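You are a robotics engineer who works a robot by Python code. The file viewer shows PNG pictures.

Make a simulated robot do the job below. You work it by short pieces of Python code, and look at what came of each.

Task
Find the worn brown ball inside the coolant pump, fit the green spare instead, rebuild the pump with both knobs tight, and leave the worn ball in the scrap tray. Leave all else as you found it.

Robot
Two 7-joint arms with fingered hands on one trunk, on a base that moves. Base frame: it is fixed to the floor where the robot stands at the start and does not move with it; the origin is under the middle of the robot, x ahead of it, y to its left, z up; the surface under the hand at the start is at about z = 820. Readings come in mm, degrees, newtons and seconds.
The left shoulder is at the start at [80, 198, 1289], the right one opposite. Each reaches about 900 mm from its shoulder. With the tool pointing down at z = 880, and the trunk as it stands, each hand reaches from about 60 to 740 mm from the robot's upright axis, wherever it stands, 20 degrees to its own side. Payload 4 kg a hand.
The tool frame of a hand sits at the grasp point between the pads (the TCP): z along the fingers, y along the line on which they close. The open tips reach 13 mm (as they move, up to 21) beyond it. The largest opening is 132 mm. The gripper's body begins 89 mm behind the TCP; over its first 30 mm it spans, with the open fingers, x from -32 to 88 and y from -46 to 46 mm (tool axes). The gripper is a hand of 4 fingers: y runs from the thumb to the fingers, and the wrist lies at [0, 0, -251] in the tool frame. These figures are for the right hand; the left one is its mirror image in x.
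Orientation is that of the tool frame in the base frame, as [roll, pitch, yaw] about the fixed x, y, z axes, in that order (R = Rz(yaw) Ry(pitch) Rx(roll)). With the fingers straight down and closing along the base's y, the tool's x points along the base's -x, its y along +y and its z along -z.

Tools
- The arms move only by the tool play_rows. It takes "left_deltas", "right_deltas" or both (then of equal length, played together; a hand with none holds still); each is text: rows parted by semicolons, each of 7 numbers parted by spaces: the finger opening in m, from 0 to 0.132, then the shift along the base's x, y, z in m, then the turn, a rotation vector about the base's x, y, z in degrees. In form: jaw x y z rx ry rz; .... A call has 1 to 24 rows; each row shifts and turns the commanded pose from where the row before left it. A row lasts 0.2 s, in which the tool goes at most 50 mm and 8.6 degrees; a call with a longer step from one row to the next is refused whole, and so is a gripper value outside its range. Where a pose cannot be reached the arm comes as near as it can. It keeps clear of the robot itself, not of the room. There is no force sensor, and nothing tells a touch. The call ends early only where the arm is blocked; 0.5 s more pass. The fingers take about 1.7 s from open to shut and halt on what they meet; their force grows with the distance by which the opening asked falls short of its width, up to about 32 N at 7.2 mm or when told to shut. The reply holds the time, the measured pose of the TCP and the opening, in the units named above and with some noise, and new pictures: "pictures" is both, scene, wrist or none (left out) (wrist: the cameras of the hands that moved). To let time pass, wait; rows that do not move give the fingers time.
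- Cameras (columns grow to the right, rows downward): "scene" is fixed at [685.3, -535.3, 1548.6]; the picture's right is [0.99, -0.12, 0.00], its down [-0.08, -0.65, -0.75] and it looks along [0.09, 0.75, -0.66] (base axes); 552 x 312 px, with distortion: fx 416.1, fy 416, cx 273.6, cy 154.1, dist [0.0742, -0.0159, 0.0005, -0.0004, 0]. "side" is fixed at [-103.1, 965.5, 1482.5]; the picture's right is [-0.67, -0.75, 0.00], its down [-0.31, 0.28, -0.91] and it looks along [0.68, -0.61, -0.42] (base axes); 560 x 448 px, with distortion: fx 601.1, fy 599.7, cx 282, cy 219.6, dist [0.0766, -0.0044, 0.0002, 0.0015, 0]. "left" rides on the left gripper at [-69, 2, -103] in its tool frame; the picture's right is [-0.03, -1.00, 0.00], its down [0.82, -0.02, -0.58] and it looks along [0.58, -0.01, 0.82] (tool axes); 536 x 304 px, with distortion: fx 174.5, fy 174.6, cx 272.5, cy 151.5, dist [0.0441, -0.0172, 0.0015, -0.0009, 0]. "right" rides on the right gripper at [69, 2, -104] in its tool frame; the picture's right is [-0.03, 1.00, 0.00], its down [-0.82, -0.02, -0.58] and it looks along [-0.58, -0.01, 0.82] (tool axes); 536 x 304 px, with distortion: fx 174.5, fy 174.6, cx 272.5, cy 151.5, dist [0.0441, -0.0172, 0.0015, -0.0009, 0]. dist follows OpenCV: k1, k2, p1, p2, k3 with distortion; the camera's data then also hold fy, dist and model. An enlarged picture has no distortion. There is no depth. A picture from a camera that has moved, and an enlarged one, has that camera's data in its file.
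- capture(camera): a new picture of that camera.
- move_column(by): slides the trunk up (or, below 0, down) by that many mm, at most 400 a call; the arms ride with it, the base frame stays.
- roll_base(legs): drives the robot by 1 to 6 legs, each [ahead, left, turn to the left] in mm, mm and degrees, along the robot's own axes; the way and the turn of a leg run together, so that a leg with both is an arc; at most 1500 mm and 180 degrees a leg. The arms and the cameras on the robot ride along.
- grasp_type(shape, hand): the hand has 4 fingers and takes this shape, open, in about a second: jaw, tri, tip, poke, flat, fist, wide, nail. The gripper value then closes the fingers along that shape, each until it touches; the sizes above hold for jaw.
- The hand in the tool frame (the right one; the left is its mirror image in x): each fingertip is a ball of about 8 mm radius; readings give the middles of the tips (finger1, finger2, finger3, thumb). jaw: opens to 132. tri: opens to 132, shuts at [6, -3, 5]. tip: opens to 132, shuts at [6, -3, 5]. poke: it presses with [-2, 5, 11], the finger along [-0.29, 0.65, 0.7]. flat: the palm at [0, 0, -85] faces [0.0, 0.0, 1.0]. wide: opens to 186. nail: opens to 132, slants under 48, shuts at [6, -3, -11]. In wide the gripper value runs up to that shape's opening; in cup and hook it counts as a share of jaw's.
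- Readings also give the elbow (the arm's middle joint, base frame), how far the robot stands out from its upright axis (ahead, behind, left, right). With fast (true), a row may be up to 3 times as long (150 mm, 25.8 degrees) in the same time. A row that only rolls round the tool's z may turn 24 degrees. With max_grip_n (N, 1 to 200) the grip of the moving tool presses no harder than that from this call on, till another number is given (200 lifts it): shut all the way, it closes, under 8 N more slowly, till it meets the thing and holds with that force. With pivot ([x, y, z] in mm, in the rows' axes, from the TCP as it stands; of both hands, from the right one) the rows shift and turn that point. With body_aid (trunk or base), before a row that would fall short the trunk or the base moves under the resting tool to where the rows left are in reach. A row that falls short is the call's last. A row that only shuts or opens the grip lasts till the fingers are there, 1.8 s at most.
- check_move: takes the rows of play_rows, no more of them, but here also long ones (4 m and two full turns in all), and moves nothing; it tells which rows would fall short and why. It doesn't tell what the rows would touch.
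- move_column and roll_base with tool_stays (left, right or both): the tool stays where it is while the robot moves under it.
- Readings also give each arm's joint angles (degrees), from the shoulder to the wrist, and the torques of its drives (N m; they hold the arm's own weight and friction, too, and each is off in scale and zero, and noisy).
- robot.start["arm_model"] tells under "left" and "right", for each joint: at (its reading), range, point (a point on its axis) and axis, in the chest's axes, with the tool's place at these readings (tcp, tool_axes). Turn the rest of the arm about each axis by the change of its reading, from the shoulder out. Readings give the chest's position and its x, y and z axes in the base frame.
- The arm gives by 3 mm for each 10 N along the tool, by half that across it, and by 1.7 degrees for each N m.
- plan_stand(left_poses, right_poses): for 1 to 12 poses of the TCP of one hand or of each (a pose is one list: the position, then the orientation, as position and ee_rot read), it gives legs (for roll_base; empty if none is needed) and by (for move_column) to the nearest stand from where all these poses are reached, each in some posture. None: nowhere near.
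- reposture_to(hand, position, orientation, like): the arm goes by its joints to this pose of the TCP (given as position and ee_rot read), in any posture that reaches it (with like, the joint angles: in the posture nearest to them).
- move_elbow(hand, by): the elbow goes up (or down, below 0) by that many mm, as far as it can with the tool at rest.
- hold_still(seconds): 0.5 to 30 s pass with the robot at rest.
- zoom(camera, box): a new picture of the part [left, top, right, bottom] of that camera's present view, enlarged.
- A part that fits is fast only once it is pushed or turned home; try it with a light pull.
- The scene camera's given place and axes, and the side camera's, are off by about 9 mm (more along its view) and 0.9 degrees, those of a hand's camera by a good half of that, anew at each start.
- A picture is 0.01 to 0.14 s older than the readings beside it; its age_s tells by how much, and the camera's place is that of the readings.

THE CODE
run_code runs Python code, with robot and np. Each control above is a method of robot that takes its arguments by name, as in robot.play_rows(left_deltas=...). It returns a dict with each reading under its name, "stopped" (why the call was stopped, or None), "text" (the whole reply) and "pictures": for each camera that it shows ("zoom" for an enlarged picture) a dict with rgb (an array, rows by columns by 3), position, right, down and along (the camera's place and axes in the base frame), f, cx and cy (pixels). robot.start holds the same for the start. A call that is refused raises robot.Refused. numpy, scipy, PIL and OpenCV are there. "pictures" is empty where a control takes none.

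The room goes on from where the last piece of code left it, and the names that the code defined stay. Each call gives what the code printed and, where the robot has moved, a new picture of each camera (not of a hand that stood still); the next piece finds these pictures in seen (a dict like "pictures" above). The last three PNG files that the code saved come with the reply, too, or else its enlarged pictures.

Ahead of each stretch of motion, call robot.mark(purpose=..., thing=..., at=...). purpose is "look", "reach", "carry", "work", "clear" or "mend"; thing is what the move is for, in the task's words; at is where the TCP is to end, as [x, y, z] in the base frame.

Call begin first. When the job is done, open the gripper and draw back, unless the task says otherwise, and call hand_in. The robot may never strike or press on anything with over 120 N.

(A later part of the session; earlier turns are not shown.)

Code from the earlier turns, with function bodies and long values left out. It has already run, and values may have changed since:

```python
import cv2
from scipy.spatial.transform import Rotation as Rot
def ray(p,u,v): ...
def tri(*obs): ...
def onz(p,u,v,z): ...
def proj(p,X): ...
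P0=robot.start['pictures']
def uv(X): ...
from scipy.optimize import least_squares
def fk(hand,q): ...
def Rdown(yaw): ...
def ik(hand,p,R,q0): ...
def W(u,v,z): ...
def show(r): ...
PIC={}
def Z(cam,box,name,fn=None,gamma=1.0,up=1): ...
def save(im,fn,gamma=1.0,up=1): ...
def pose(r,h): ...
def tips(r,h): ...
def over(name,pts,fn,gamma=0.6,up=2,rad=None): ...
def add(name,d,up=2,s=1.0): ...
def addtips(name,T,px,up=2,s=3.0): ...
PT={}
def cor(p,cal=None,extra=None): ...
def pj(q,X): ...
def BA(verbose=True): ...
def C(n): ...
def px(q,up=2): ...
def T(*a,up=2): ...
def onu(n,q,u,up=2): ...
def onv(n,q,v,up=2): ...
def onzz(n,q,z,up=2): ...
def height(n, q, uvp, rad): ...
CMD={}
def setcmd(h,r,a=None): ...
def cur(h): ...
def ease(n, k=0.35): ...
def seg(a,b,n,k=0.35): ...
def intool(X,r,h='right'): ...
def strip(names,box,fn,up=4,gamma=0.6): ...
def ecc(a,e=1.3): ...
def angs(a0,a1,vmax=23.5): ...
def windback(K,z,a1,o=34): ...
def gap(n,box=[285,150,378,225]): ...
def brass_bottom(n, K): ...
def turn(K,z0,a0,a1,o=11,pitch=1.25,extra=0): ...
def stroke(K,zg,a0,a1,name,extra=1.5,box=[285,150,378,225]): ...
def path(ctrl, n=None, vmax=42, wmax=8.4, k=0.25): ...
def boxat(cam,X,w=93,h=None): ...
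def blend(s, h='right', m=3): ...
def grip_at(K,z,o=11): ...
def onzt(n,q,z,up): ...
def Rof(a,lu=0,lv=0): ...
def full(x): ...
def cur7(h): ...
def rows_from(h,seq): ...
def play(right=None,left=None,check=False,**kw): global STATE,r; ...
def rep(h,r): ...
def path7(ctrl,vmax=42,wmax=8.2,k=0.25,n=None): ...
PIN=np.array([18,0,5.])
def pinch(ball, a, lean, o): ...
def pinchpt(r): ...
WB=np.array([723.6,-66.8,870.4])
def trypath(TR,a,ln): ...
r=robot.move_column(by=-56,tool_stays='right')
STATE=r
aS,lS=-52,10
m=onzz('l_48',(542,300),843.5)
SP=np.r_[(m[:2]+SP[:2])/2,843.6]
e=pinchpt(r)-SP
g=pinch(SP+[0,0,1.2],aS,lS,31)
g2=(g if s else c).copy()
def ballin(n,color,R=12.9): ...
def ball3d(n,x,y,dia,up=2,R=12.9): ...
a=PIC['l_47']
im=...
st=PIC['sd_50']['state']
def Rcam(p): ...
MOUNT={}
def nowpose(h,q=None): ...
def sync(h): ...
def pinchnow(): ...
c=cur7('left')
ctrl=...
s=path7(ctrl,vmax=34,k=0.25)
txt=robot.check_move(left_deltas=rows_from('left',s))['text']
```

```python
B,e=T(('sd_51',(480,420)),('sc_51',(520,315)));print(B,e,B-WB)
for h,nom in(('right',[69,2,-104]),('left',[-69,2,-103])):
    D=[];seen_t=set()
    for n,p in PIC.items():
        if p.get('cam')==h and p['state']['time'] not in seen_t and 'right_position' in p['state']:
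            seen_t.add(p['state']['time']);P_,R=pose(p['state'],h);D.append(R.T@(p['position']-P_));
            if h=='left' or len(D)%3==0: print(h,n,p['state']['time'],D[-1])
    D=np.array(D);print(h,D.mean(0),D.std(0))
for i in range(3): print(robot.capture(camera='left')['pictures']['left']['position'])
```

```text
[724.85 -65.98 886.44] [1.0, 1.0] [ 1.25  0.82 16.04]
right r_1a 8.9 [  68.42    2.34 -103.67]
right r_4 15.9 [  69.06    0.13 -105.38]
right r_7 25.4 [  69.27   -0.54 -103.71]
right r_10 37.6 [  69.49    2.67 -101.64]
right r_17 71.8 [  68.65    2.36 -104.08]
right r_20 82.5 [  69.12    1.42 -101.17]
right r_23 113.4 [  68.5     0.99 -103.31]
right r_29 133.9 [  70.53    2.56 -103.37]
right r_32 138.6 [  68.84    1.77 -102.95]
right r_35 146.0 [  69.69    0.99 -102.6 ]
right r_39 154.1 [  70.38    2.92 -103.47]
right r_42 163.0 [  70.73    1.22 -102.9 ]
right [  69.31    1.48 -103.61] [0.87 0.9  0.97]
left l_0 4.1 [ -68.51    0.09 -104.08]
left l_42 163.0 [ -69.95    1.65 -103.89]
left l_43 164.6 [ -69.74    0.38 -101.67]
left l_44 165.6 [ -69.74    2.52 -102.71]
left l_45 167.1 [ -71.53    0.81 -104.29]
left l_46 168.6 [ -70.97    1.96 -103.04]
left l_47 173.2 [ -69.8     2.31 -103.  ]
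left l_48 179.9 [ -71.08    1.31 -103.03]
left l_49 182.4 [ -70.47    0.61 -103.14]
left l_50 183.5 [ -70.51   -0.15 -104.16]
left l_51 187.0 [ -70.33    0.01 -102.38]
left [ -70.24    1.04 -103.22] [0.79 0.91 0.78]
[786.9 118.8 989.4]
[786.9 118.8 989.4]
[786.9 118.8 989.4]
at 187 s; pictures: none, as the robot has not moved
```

```python
MOUNT['right']=(np.array([69.2,1.7,-103.8]),MOUNT['right'][1]);MOUNT['left']=(np.array([-69.6,1.5,-103.1]),MOUNT['left'][1])
def meas(h): return uv((nowpose(h)[0]+np.array(STATE[h+'_position']))/2)
def sync(h): CMD[h]['p']=meas(h)
sync('left');c=cur7('left');d=np.r_[-1.2,-0.8,-15.6,0,0,0,0]
play(left=[c+d*np.array([.7,.7,.4,0,0,0,0]),c+d*np.array([1,1,.8,0,0,0,0]),c+d])
Z('side',[265,215,358,290],'sd_52','z1',0.6,2)
robot.mark(purpose='clear',thing='green spare ball',at=list(W(800,200,1080)))
c=cur7('left');c[4]=36;play(left=[c])
Z('side',[265,215,358,290],'sd_53','z2',0.6,2)
Z('left',[200,90,350,210],'l_53','z3',0.6,2)
```

```text
t188.6 left uvz [736.97 -84.85 876.2 ] a -56.0 err [ 0.78 -0.52 -1.09] rot err [-0.07 -0.08  0.3 ] open 19.7 j7 -167.0 tq7 -0.21
t189.7 left uvz [735.15 -84.32 875.6 ] a -56.0 err [-1.05  0.01 -1.69] rot err [-0.07 -0.08  0.3 ] open 35.8 j7 -166.9 tq7 -0.18
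at 190 s; pictures: scene, left, side, z1.png, z2.png, z3.png
```

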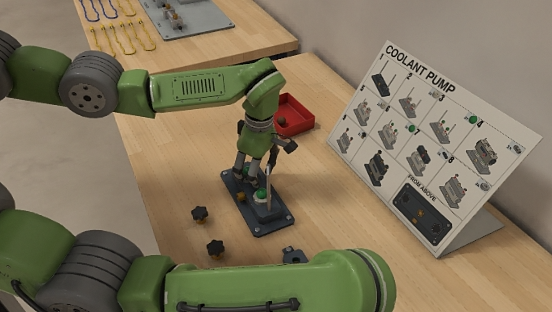

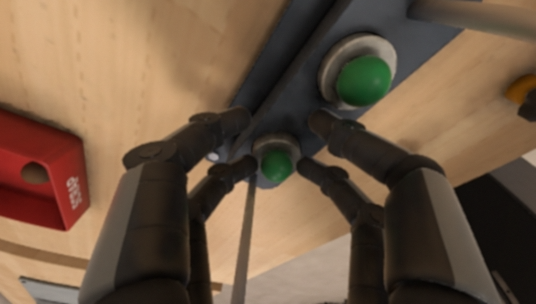

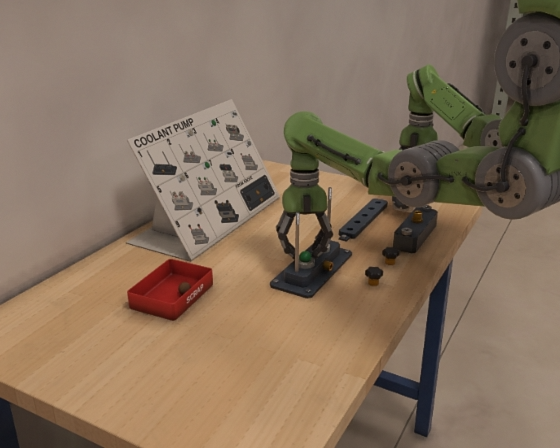

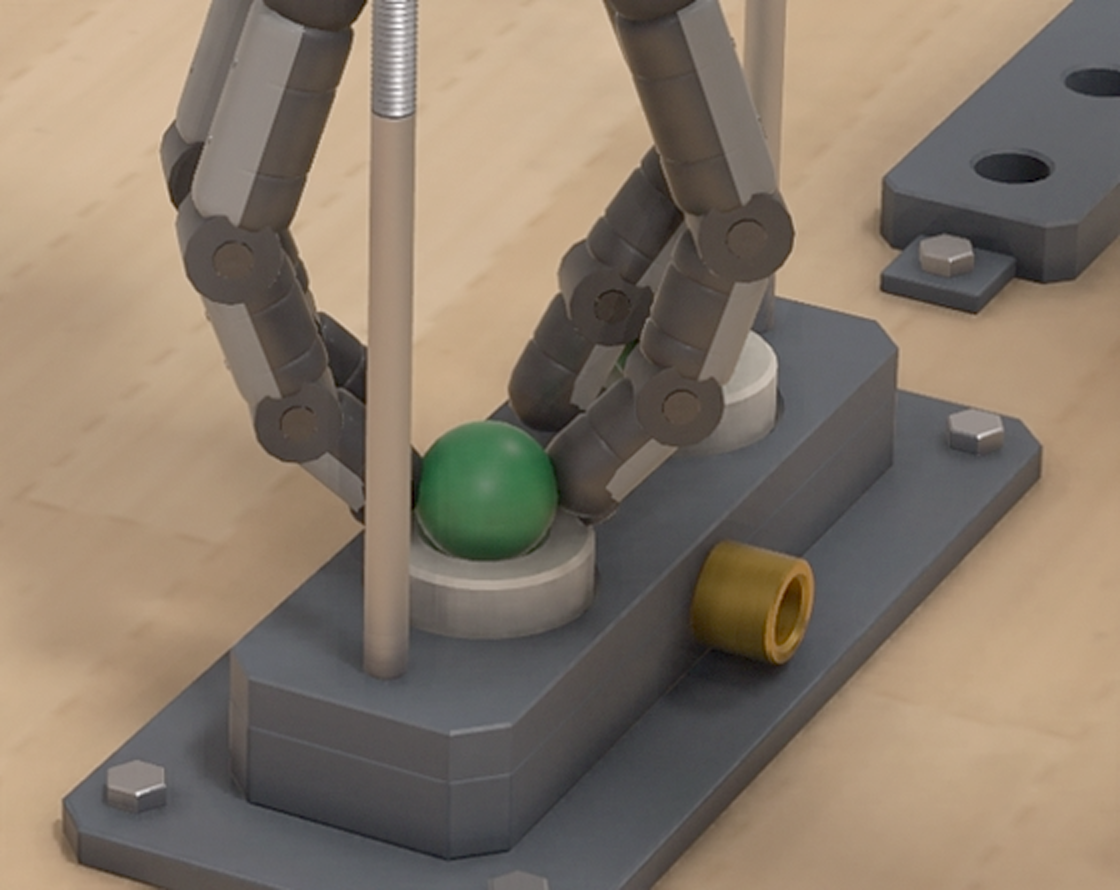

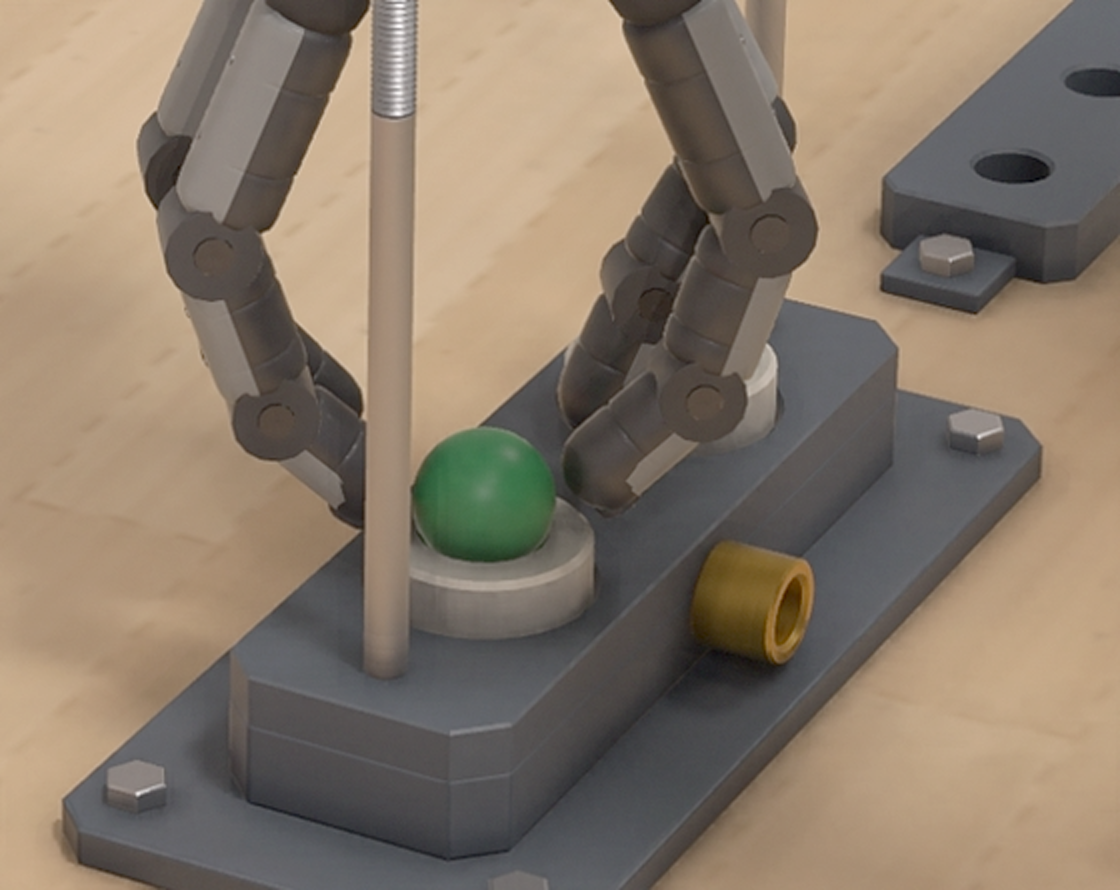

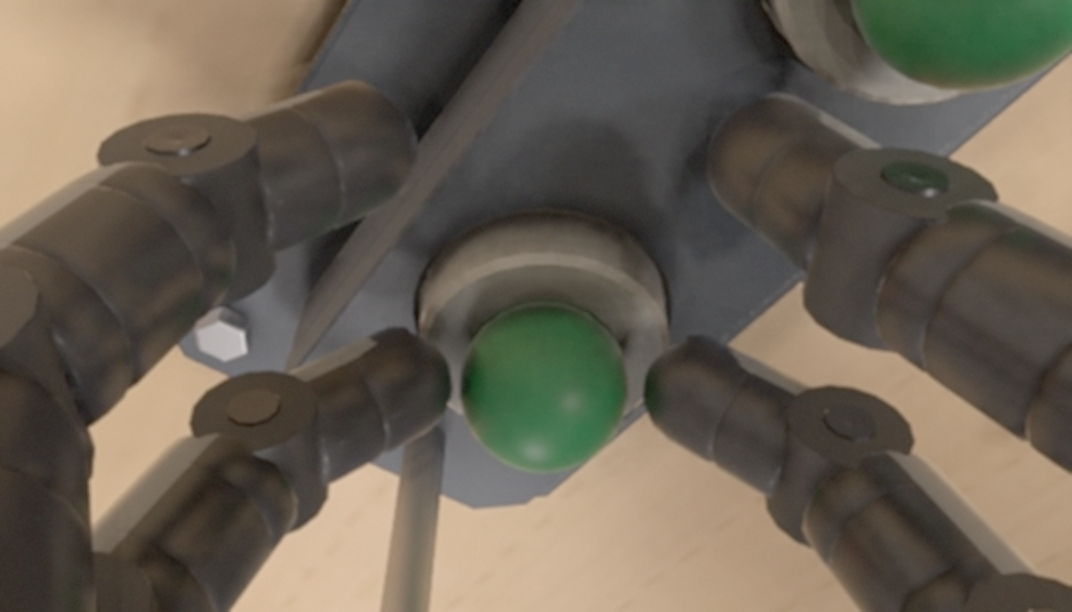

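```python
robot.mark(purpose='carry',thing='pump body back onto the rods (left hand draws back)',at=list(W(723,-105.4,1062)))
r=robot.move_column(by=60);STATE=r;print(r['stopped'],r['chest position'],uv(np.array(r['right_position'])),uv(np.array(r['left_position'])))
sync('left');sync('right');cl=cur7('left');c=cur7('right')
sL=path7([cl,cl+[12,-4,50,2,4,0,0],[800,-30,1070,-35,50,2,1],[790,120,1140,-10,60,0,0],[780,210,1160,0,60,0,0]],vmax=45,k=0.2)
sR=path7([c,[645,-520,1020,90.1,36],[680,-380,1072,90.1,36],[718,-170,1072,90.1,36],[723.1,-105.4,1070,90.1,36],[723.1,-105.4,1060,90.1,36]],vmax=34,k=0.3)
sR=[c]*2+sR
n=max(len(sR),len(sL));sL=sL+[sL[-1]]*(n-len(sL));print(np.c_[np.array(sR)[:,:3],np.array(sL)[:,:4]].round())
txt=robot.check_move(left_deltas=rows_from('left',sL),right_deltas=rows_from('right',sR))['text'];print(txt)
```

```text
None [249.0, -34.6, 1403.2] [ 640.45 -549.88  961.6 ] [736.5 -85.  936.7]
[[ 641. -550.  961.  741.  -85.  952.  -55.]
 [ 641. -550.  961.  753.  -78.  985.  -52.]
 [ 641. -547.  968.  767.  -58. 1020.  -45.]
 [ 643. -539.  979.  779.  -29. 1050.  -38.]
 [ 645. -527.  994.  787.    5. 1075.  -31.]
 [ 649. -508. 1010.  790.   41. 1098.  -24.]
 [ 655. -482. 1026.  790.   80. 1117.  -18.]
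 [ 661. -453. 1039.  788.  119. 1133.  -12.]
 [ 668. -422. 1049.  785.  160. 1147.   -6.]
 [ 675. -391. 1057.  782.  194. 1156.   -2.]
 [ 682. -359. 1062.  780.  210. 1160.    0.]
 [ 689. -327. 1067.  780.  210. 1160.    0.]
 [ 695. -295. 1069.  780.  210. 1160.    0.]
 [ 701. -263. 1071.  780.  210. 1160.    0.]
 [ 706. -230. 1072.  780.  210. 1160.    0.]
 [ 712. -198. 1072.  780.  210. 1160.    0.]
 [ 716. -167. 1071.  780.  210. 1160.    0.]
 [ 719. -143. 1070.  780.  210. 1160.    0.]
 [ 721. -123. 1069.  780.  210. 1160.    0.]
 [ 723. -110. 1066.  780.  210. 1160.    0.]
 [ 723. -105. 1060.  780.  210. 1160.    0.]]
every row is in reach
left fingertips at the last pose, as now bent (base frame): [[674.0, 487.0, 1155.0], [640.0, 475.0, 1155.0], [657.0, 426.0, 1155.0], [691.0, 438.0, 1155.0]]
right fingertips at the last pose, as now bent (base frame): [[695.0, 113.0, 1056.0], [683.0, 147.0, 1056.0], [739.0, 167.0, 1056.0], [751.0, 132.0, 1056.0]]
at 191 s; pictures: scene, right, left, side
```

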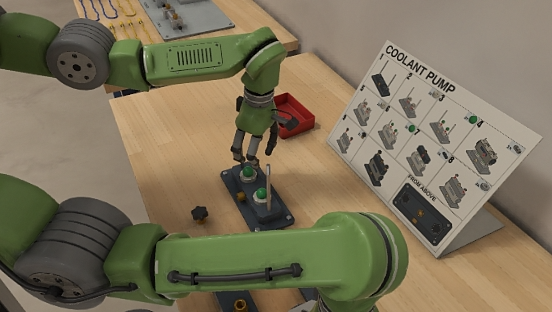

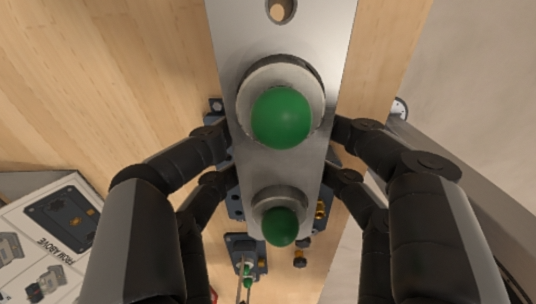

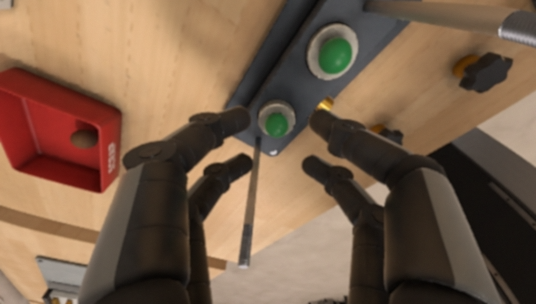

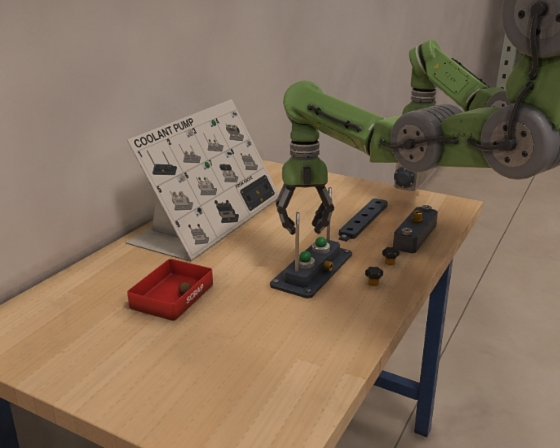

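```python
play(right=sR,left=sL);print(meas('right'),r['right_fingertips'],r['right_joint angles'])
Z('right',[200,0,360,304],'r_54')
Z('right',[250,0,312,40],'r_54h','z3',0.6,2)
Z('side',[262,150,360,228],'sd_54','z1',0.6,2)
Z('scene',[215,105,320,185],'sc_54','z2',0.6,2)
```

```text
t196.3 right uvz [ 721.33 -105.01 1060.  ] a 90.1 err [-1.77  0.39  0.  ] rot err [-0.1  0.1  0.2] open 46.6 j7 -46.6 tq7 0.0
t196.3 left uvz [ 778.41  210.77 1160.5 ] a 0.0 err [-1.59  0.77  0.5 ] rot err [-0.1 -0.1 -0.1] open 59.2 j7 -168.6 tq7 -0.16
[ 721.89 -105.81 1059.91] [[18.4, 30.4, 3.6], [-17.5, 30.4, 3.8], [-17.5, -29.1, 4.0], [18.7, -29.9, 3.9]] [-25.6, 5.4, 52.9, 59.4, 107.4, 162.0, -46.6]
at 196 s; pictures: scene, right, left, side, z3.png, z1.png, z2.png
```

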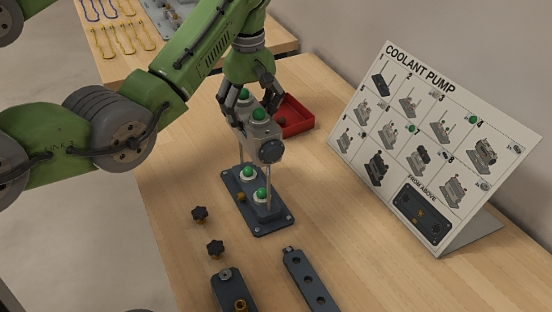

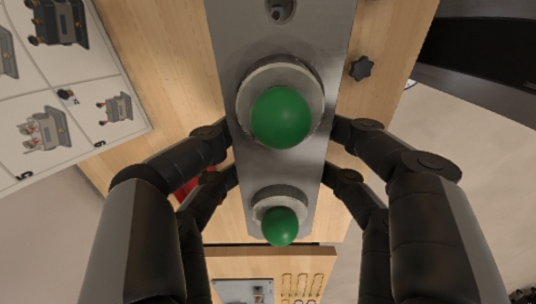

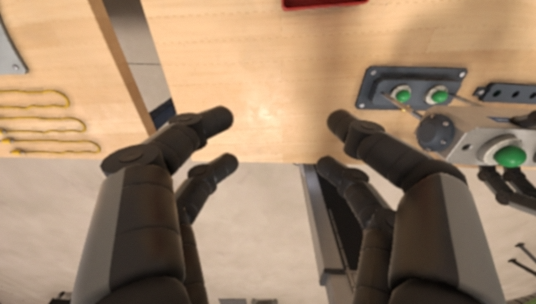

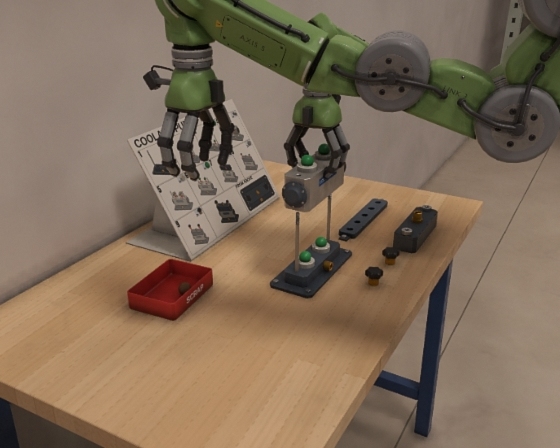

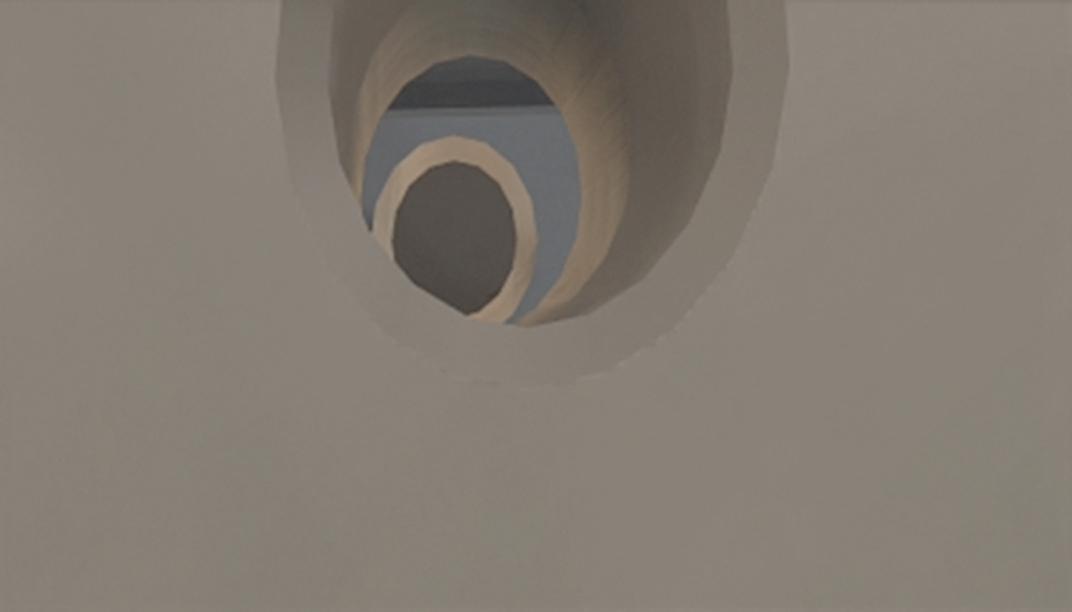

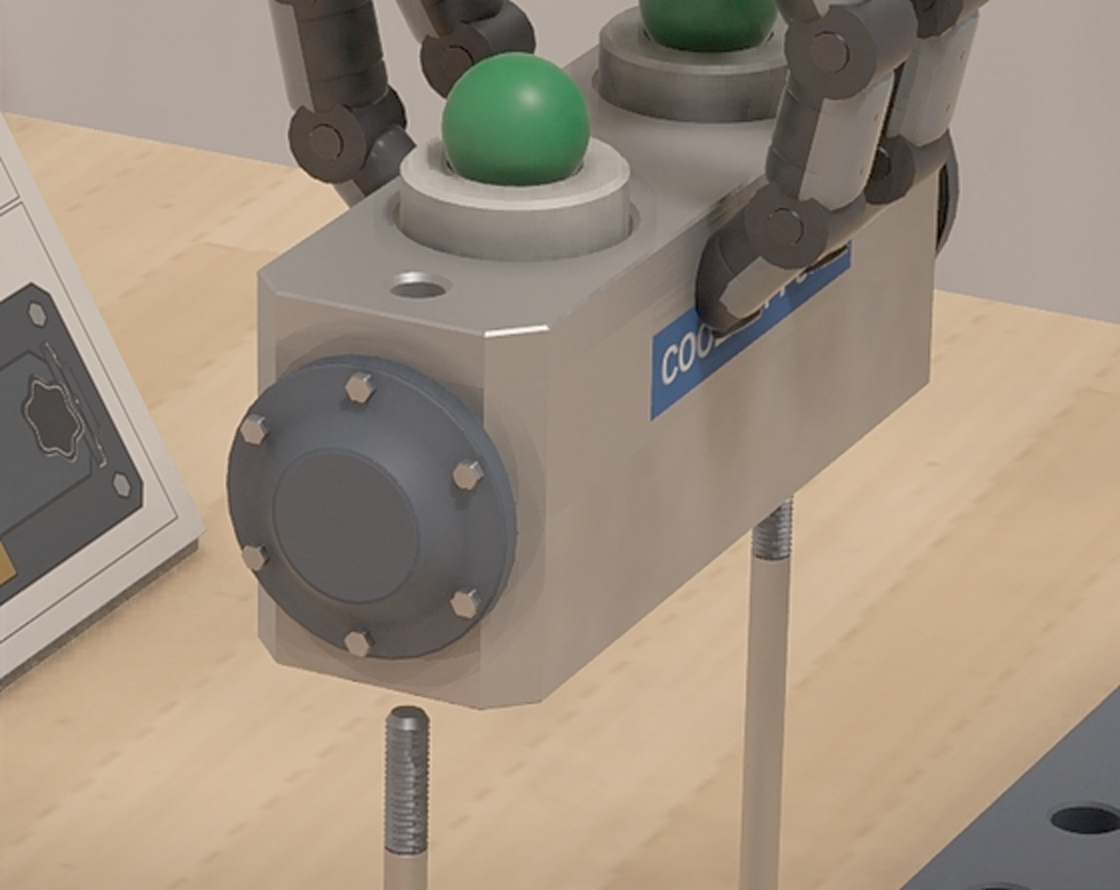

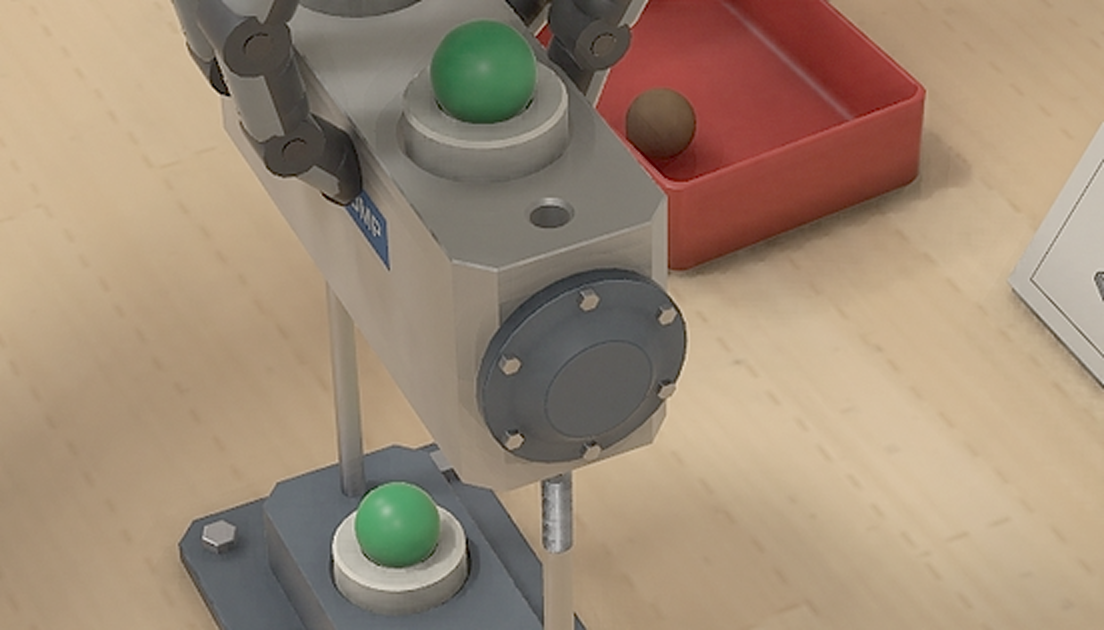

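```python
def planept(n,q,v): return onv(n,q,v)
Lb0=[(345,326),(449,412),(445,529),(343,559),(243,475),(245,358)]
Rb0=[(673,268),(745,273),(745,335),(675,392),(603,389),(599,326)]
def flange(n,px_,uc,v0):
    f=lambda v: np.mean([onv(n,q,v[0])[0] for q in px_])-uc
    v=least_squares(f,[v0]).x[0];return np.array([onv(n,q,v) for q in px_])
ML=flange('sd_bot0',Lb0,723.8,-5);MR=flange('sc_bot0',Rb0,722.4,-205)
print(ML.mean(0),MR.mean(0))
FRb=T(('sc_bot0',(556,418)),('sd_bot0',(891,253)))[0];FRt=T(('sc_bot0',(548,232)),('sd_top0',(905,502)))[0];print(FRb,FRt)
RA=uv(PT['rA']);RB=uv(PT['rB'])
def fitbody(sd,sc,Lb,Rb,extra,dz0):
    c0=np.array([723.1,-105.1,890.])
    obs=[(sd,X,q) for X,q in zip(ML,Lb)]+[(sc,X,q) for X,q in zip(MR,Rb)]+extra
    def tf(x,X): return Rot.from_rotvec(np.radians(x[3:])).apply(X-c0)+c0+x[:3]
    Q={n:C(n) for n in(sd,sc)}
    f=lambda x: np.concatenate([pj(Q[n],W(*tf(x,X)))-px(q) for n,X,q in obs])
    s=least_squares(f,[0,0,dz0,0,0,0]);x=s.x
    print('pose',x,'rms',np.sqrt(np.mean(s.fun**2)))
    for nm,R_ in(('A',RA),('B',RB)): print(' hole',nm,'minus rod tip',tf(x,np.r_[R_[:2],854.])-R_)
    return x
x128=fitbody('sd_41','sc_41',[(358,591),(466,678),(462,806),(356,845),(252,758),(253,631)],[(706,500),(794,515),(793,597),None,None,(618,572)][:3]+[],[('sd_41',FRb,(924,586)),('sc_41',MR[5],(618,572)),('sc_41',FRt,(554,456))],128)
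x=fitbody('sd_54','sc_54',[(359,387),(467,475),(464,603),(357,643),(253,558),(254,429)],[(588,300),(667,316),(667,389),(591,451),(514,440),(510,365)],[('sd_54',FRb,(929,382)),('sc_54',FRt,(453,261))],147)
```

```text
[723.8   -8.55 888.53] [ 722.4  -202.18  889.36]
[ 694.78 -187.19  853.24] [ 694.81 -186.52  924.51]
pose [ -0.79  -0.76 129.61  -0.35  -0.25  -0.1 ] rms 0.4770196169980795
 hole A minus rod tip [-0.77 -0.98 -5.19]
 hole B minus rod tip [-0.49 -0.99 -5.98]
pose [ -0.76  -0.75 146.87  -0.96  -0.17  -0.13] rms 0.5995401893414856
 hole A minus rod tip [-0.83 -1.34 12.88]
 hole B minus rod tip [-0.48 -1.36 10.49]
at 196 s; pictures: none, as the robot has not moved
```

```python
sync('right');c=cur7('right');d=np.r_[0.65,1.35,0,0,0,0,0];dz=np.r_[0,0,1,0,0,0,0]
print(r['right_joint torques'])
play(right=[c+d-3*dz,c+d-8*dz,c+d-12*dz,c+d-15*dz,c+d-18*dz]);print(meas('right'),r['right_joint torques'],r['right_fingertips'])
Z('right',[250,0,312,40],'r_55h','z3',0.6,2)
Z('side',[262,150,360,228],'sd_55','z1',0.6,2)
Z('scene',[215,105,320,185],'sc_55','z2',0.6,2)
```

```text
[0.12, 17.28, 17.4, 9.34, -0.08, 0.05, 0.0]
t197.7 right uvz [ 725.41 -102.73 1040.4 ] a 90.1 err [ 2.87  1.72 -1.51] rot err [-0.2  0.2  0.1] open 46.6 j7 -41.4 tq7 0.05
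[ 724.92 -103.2  1040.88] [-1.01, 18.77, 17.49, 9.81, 0.16, -0.06, 0.05] [[18.4, 30.4, 3.6], [-17.5, 30.4, 3.8], [-17.5, -29.1, 4.0], [18.7, -29.9, 3.9]]
at 198 s; pictures: scene, right, side, z3.png, z1.png, z2.png
```

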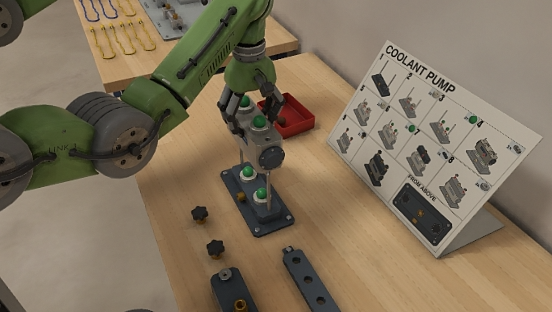

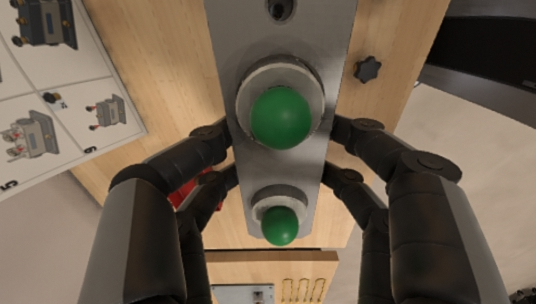

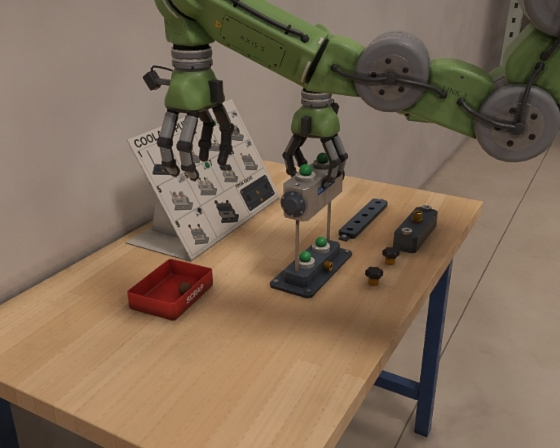

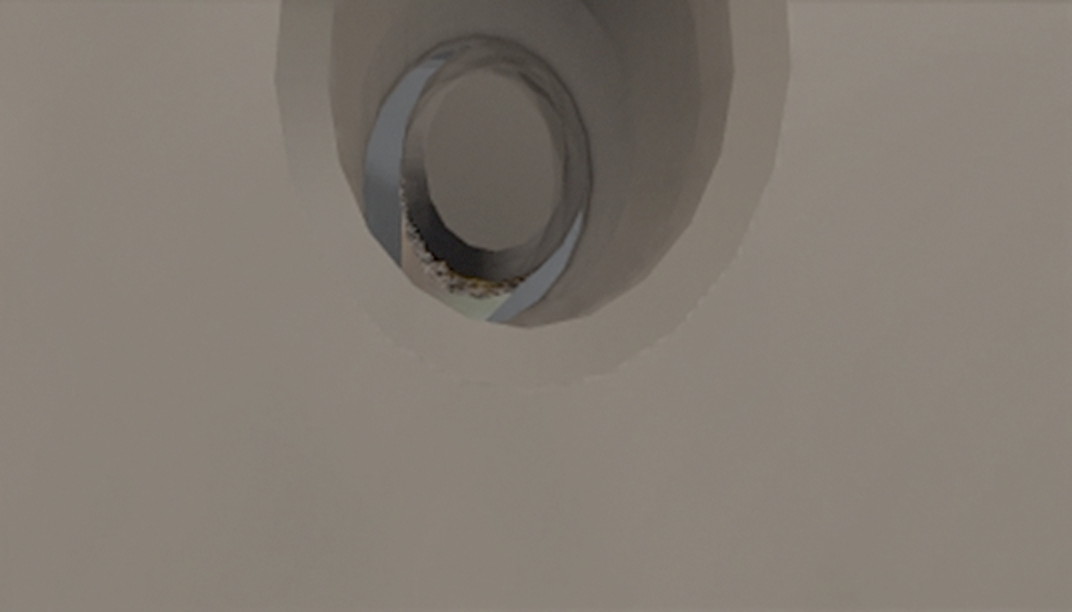

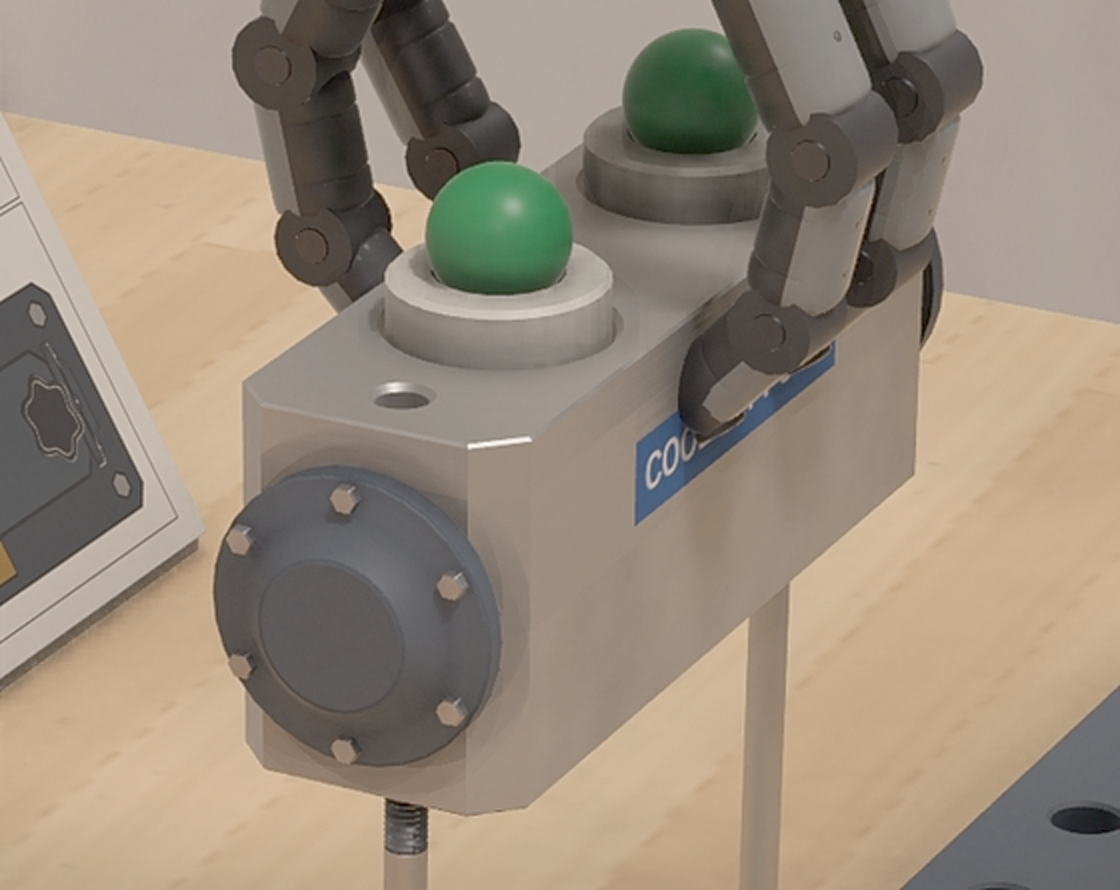

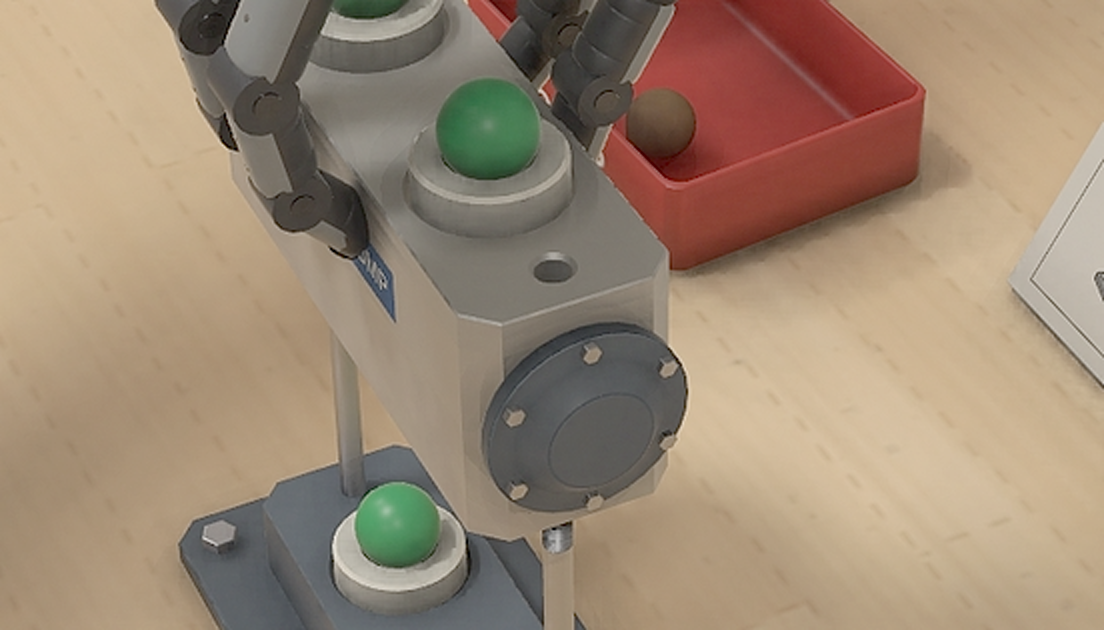

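```python
sync('right');c=cur7('right')
g=c+np.r_[-1.2,-1.3,0,0,0,0,0];g[2]=934
s=[c+(g-c)*np.r_[min(1,3*t),min(1,3*t),t,1,1,1,1] for t in ease(10,0.3)]
play(right=s);print(meas('right'),r['right_joint torques'],r['right_fingertips'])
Z('side',[262,200,360,278],'sd_56','z1',0.6,2)
Z('scene',[208,150,308,227],'sc_56','z2',0.6,2)
Z('right',[200,0,360,304],'r_56','z3',0.6,2)
```

```text
t200.0 right uvz [ 721.74 -105.37  933.6 ] a 90.1 err [-1.99 -0.87 -0.4 ] rot err [-0.1  0.1  0.1] open 46.6 j7 -21.4 tq7 0.0
[ 721.8  -105.91  933.36] [-0.77, 17.64, 16.27, 10.03, 0.09, 0.17, 0.0] [[18.4, 30.4, 3.6], [-17.5, 30.4, 3.8], [-17.5, -29.1, 4.0], [18.7, -29.9, 3.9]]
at 200 s; pictures: scene, right, side, z1.png, z2.png, z3.png
```

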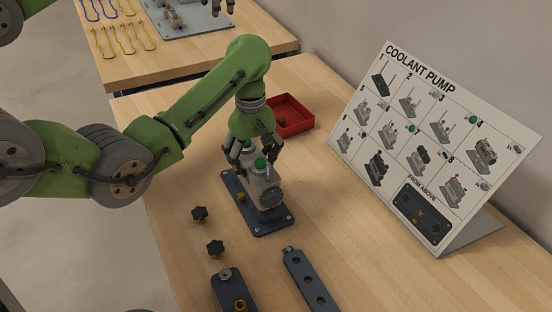

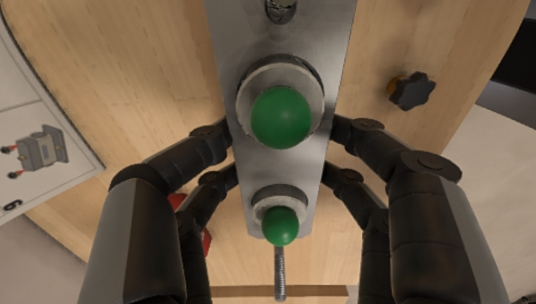

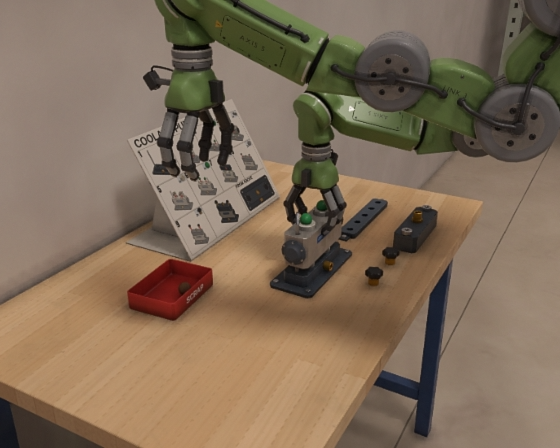

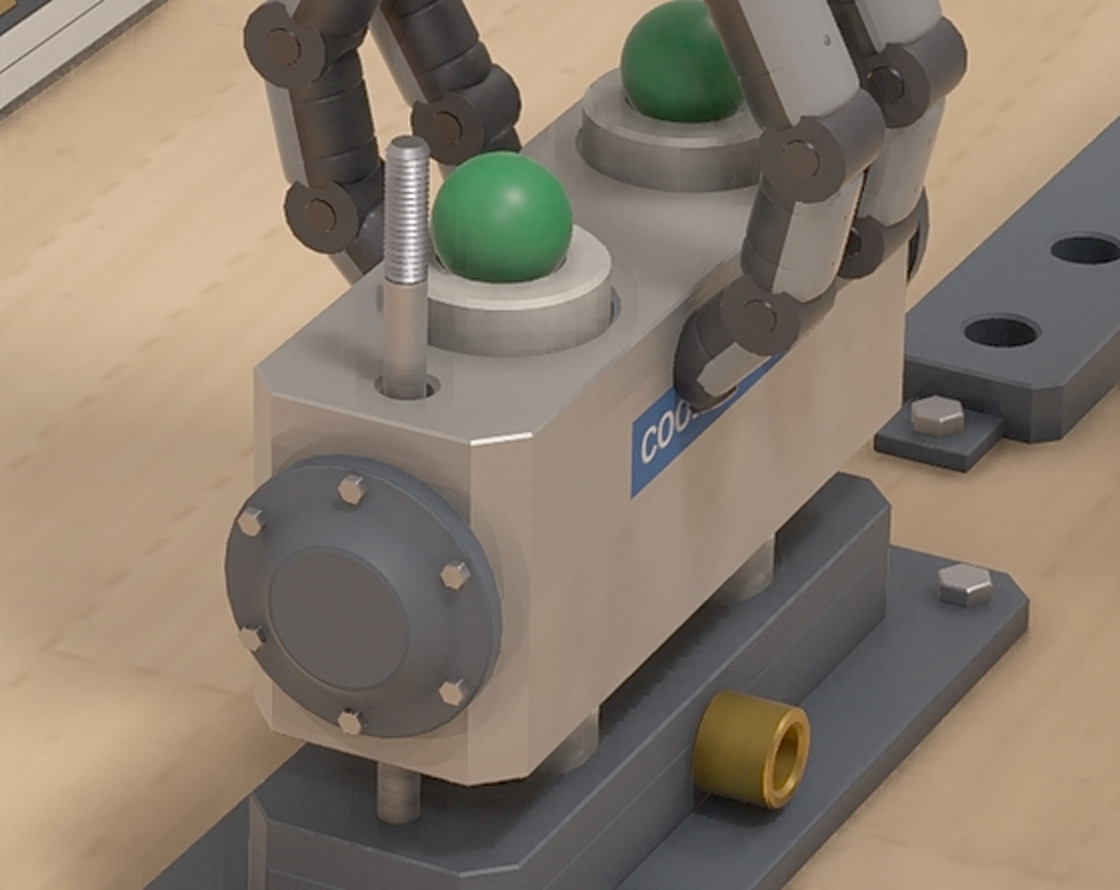

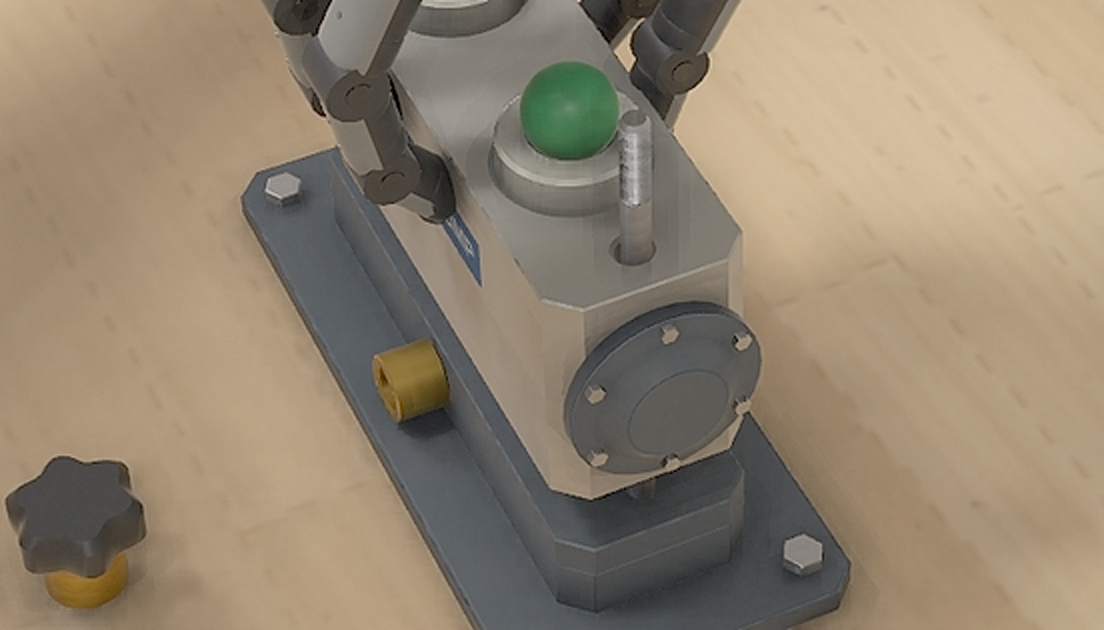

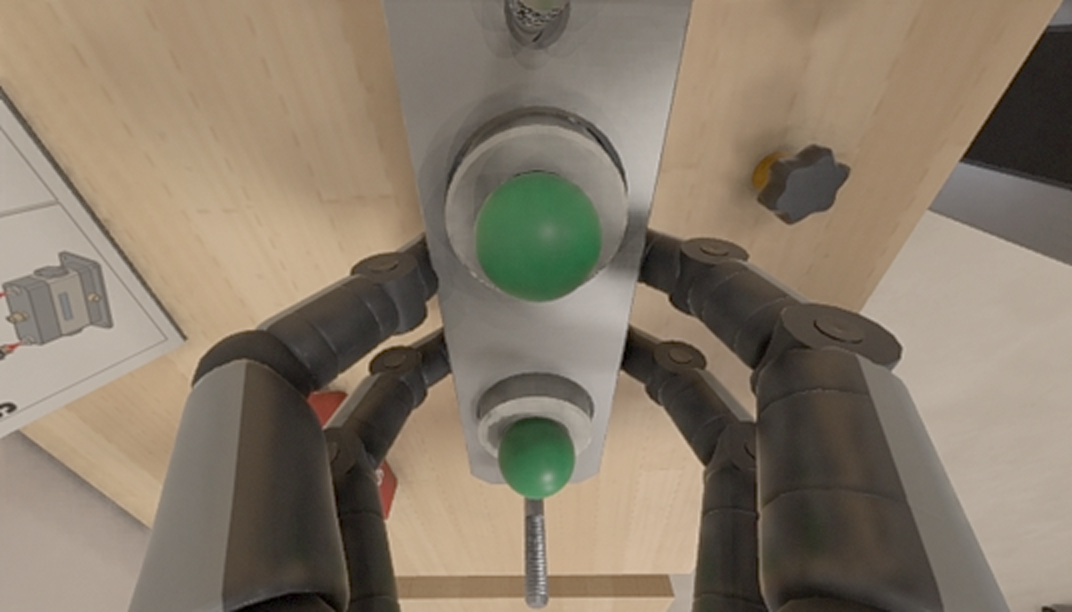

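```python
x=fitbody('sd_56','sc_56',[(350,489),(454,576),(451,692),(348,722),(249,636),(250,521)],[(669,334),(742,341),(742,406),(671,462),(598,457),(595,394)],[('sd_56',FRb,(902,421)),('sc_56',FRt,(541,298))],21)
sync('right');c=cur7('right');d=np.r_[-x[0]*.8,-x[1]*.8,0,0,0,0,0];H=x[2]
play(right=[c+d-h*dz for h in (4,10,15,H-2,H+1.5,H+3.5)]);print(meas('right'),r['right_joint torques'],r['right_fingertips'])
Z('side',[262,222,360,300],'sd_57','z1',0.7,2)
Z('scene',[208,165,308,242],'sc_57','z2',0.7,2)
```

```text
pose [-0.98  0.68 19.19 -0.4   0.07  0.07] rms 0.7656853886924495
 hole A minus rod tip [  -0.94    0.43 -115.54]
 hole B minus rod tip [  -1.11    0.43 -116.46]
t201.7 right uvz [ 723.15 -105.86  914.2 ] a 90.1 err [0.56 0.59 3.54] rot err [-0.  -0.   0.2] open 45.5 j7 -18.4 tq7 -0.01
[ 723.8  -106.23  913.77] [-0.07, 15.46, 13.29, 8.25, -0.09, 0.12, -0.01] [[18.4, 30.4, 3.6], [-17.5, 30.4, 3.8], [-17.5, -29.1, 4.0], [18.7, -29.9, 3.9]]
at 202 s; pictures: scene, right, side, z1.png, z2.png
```

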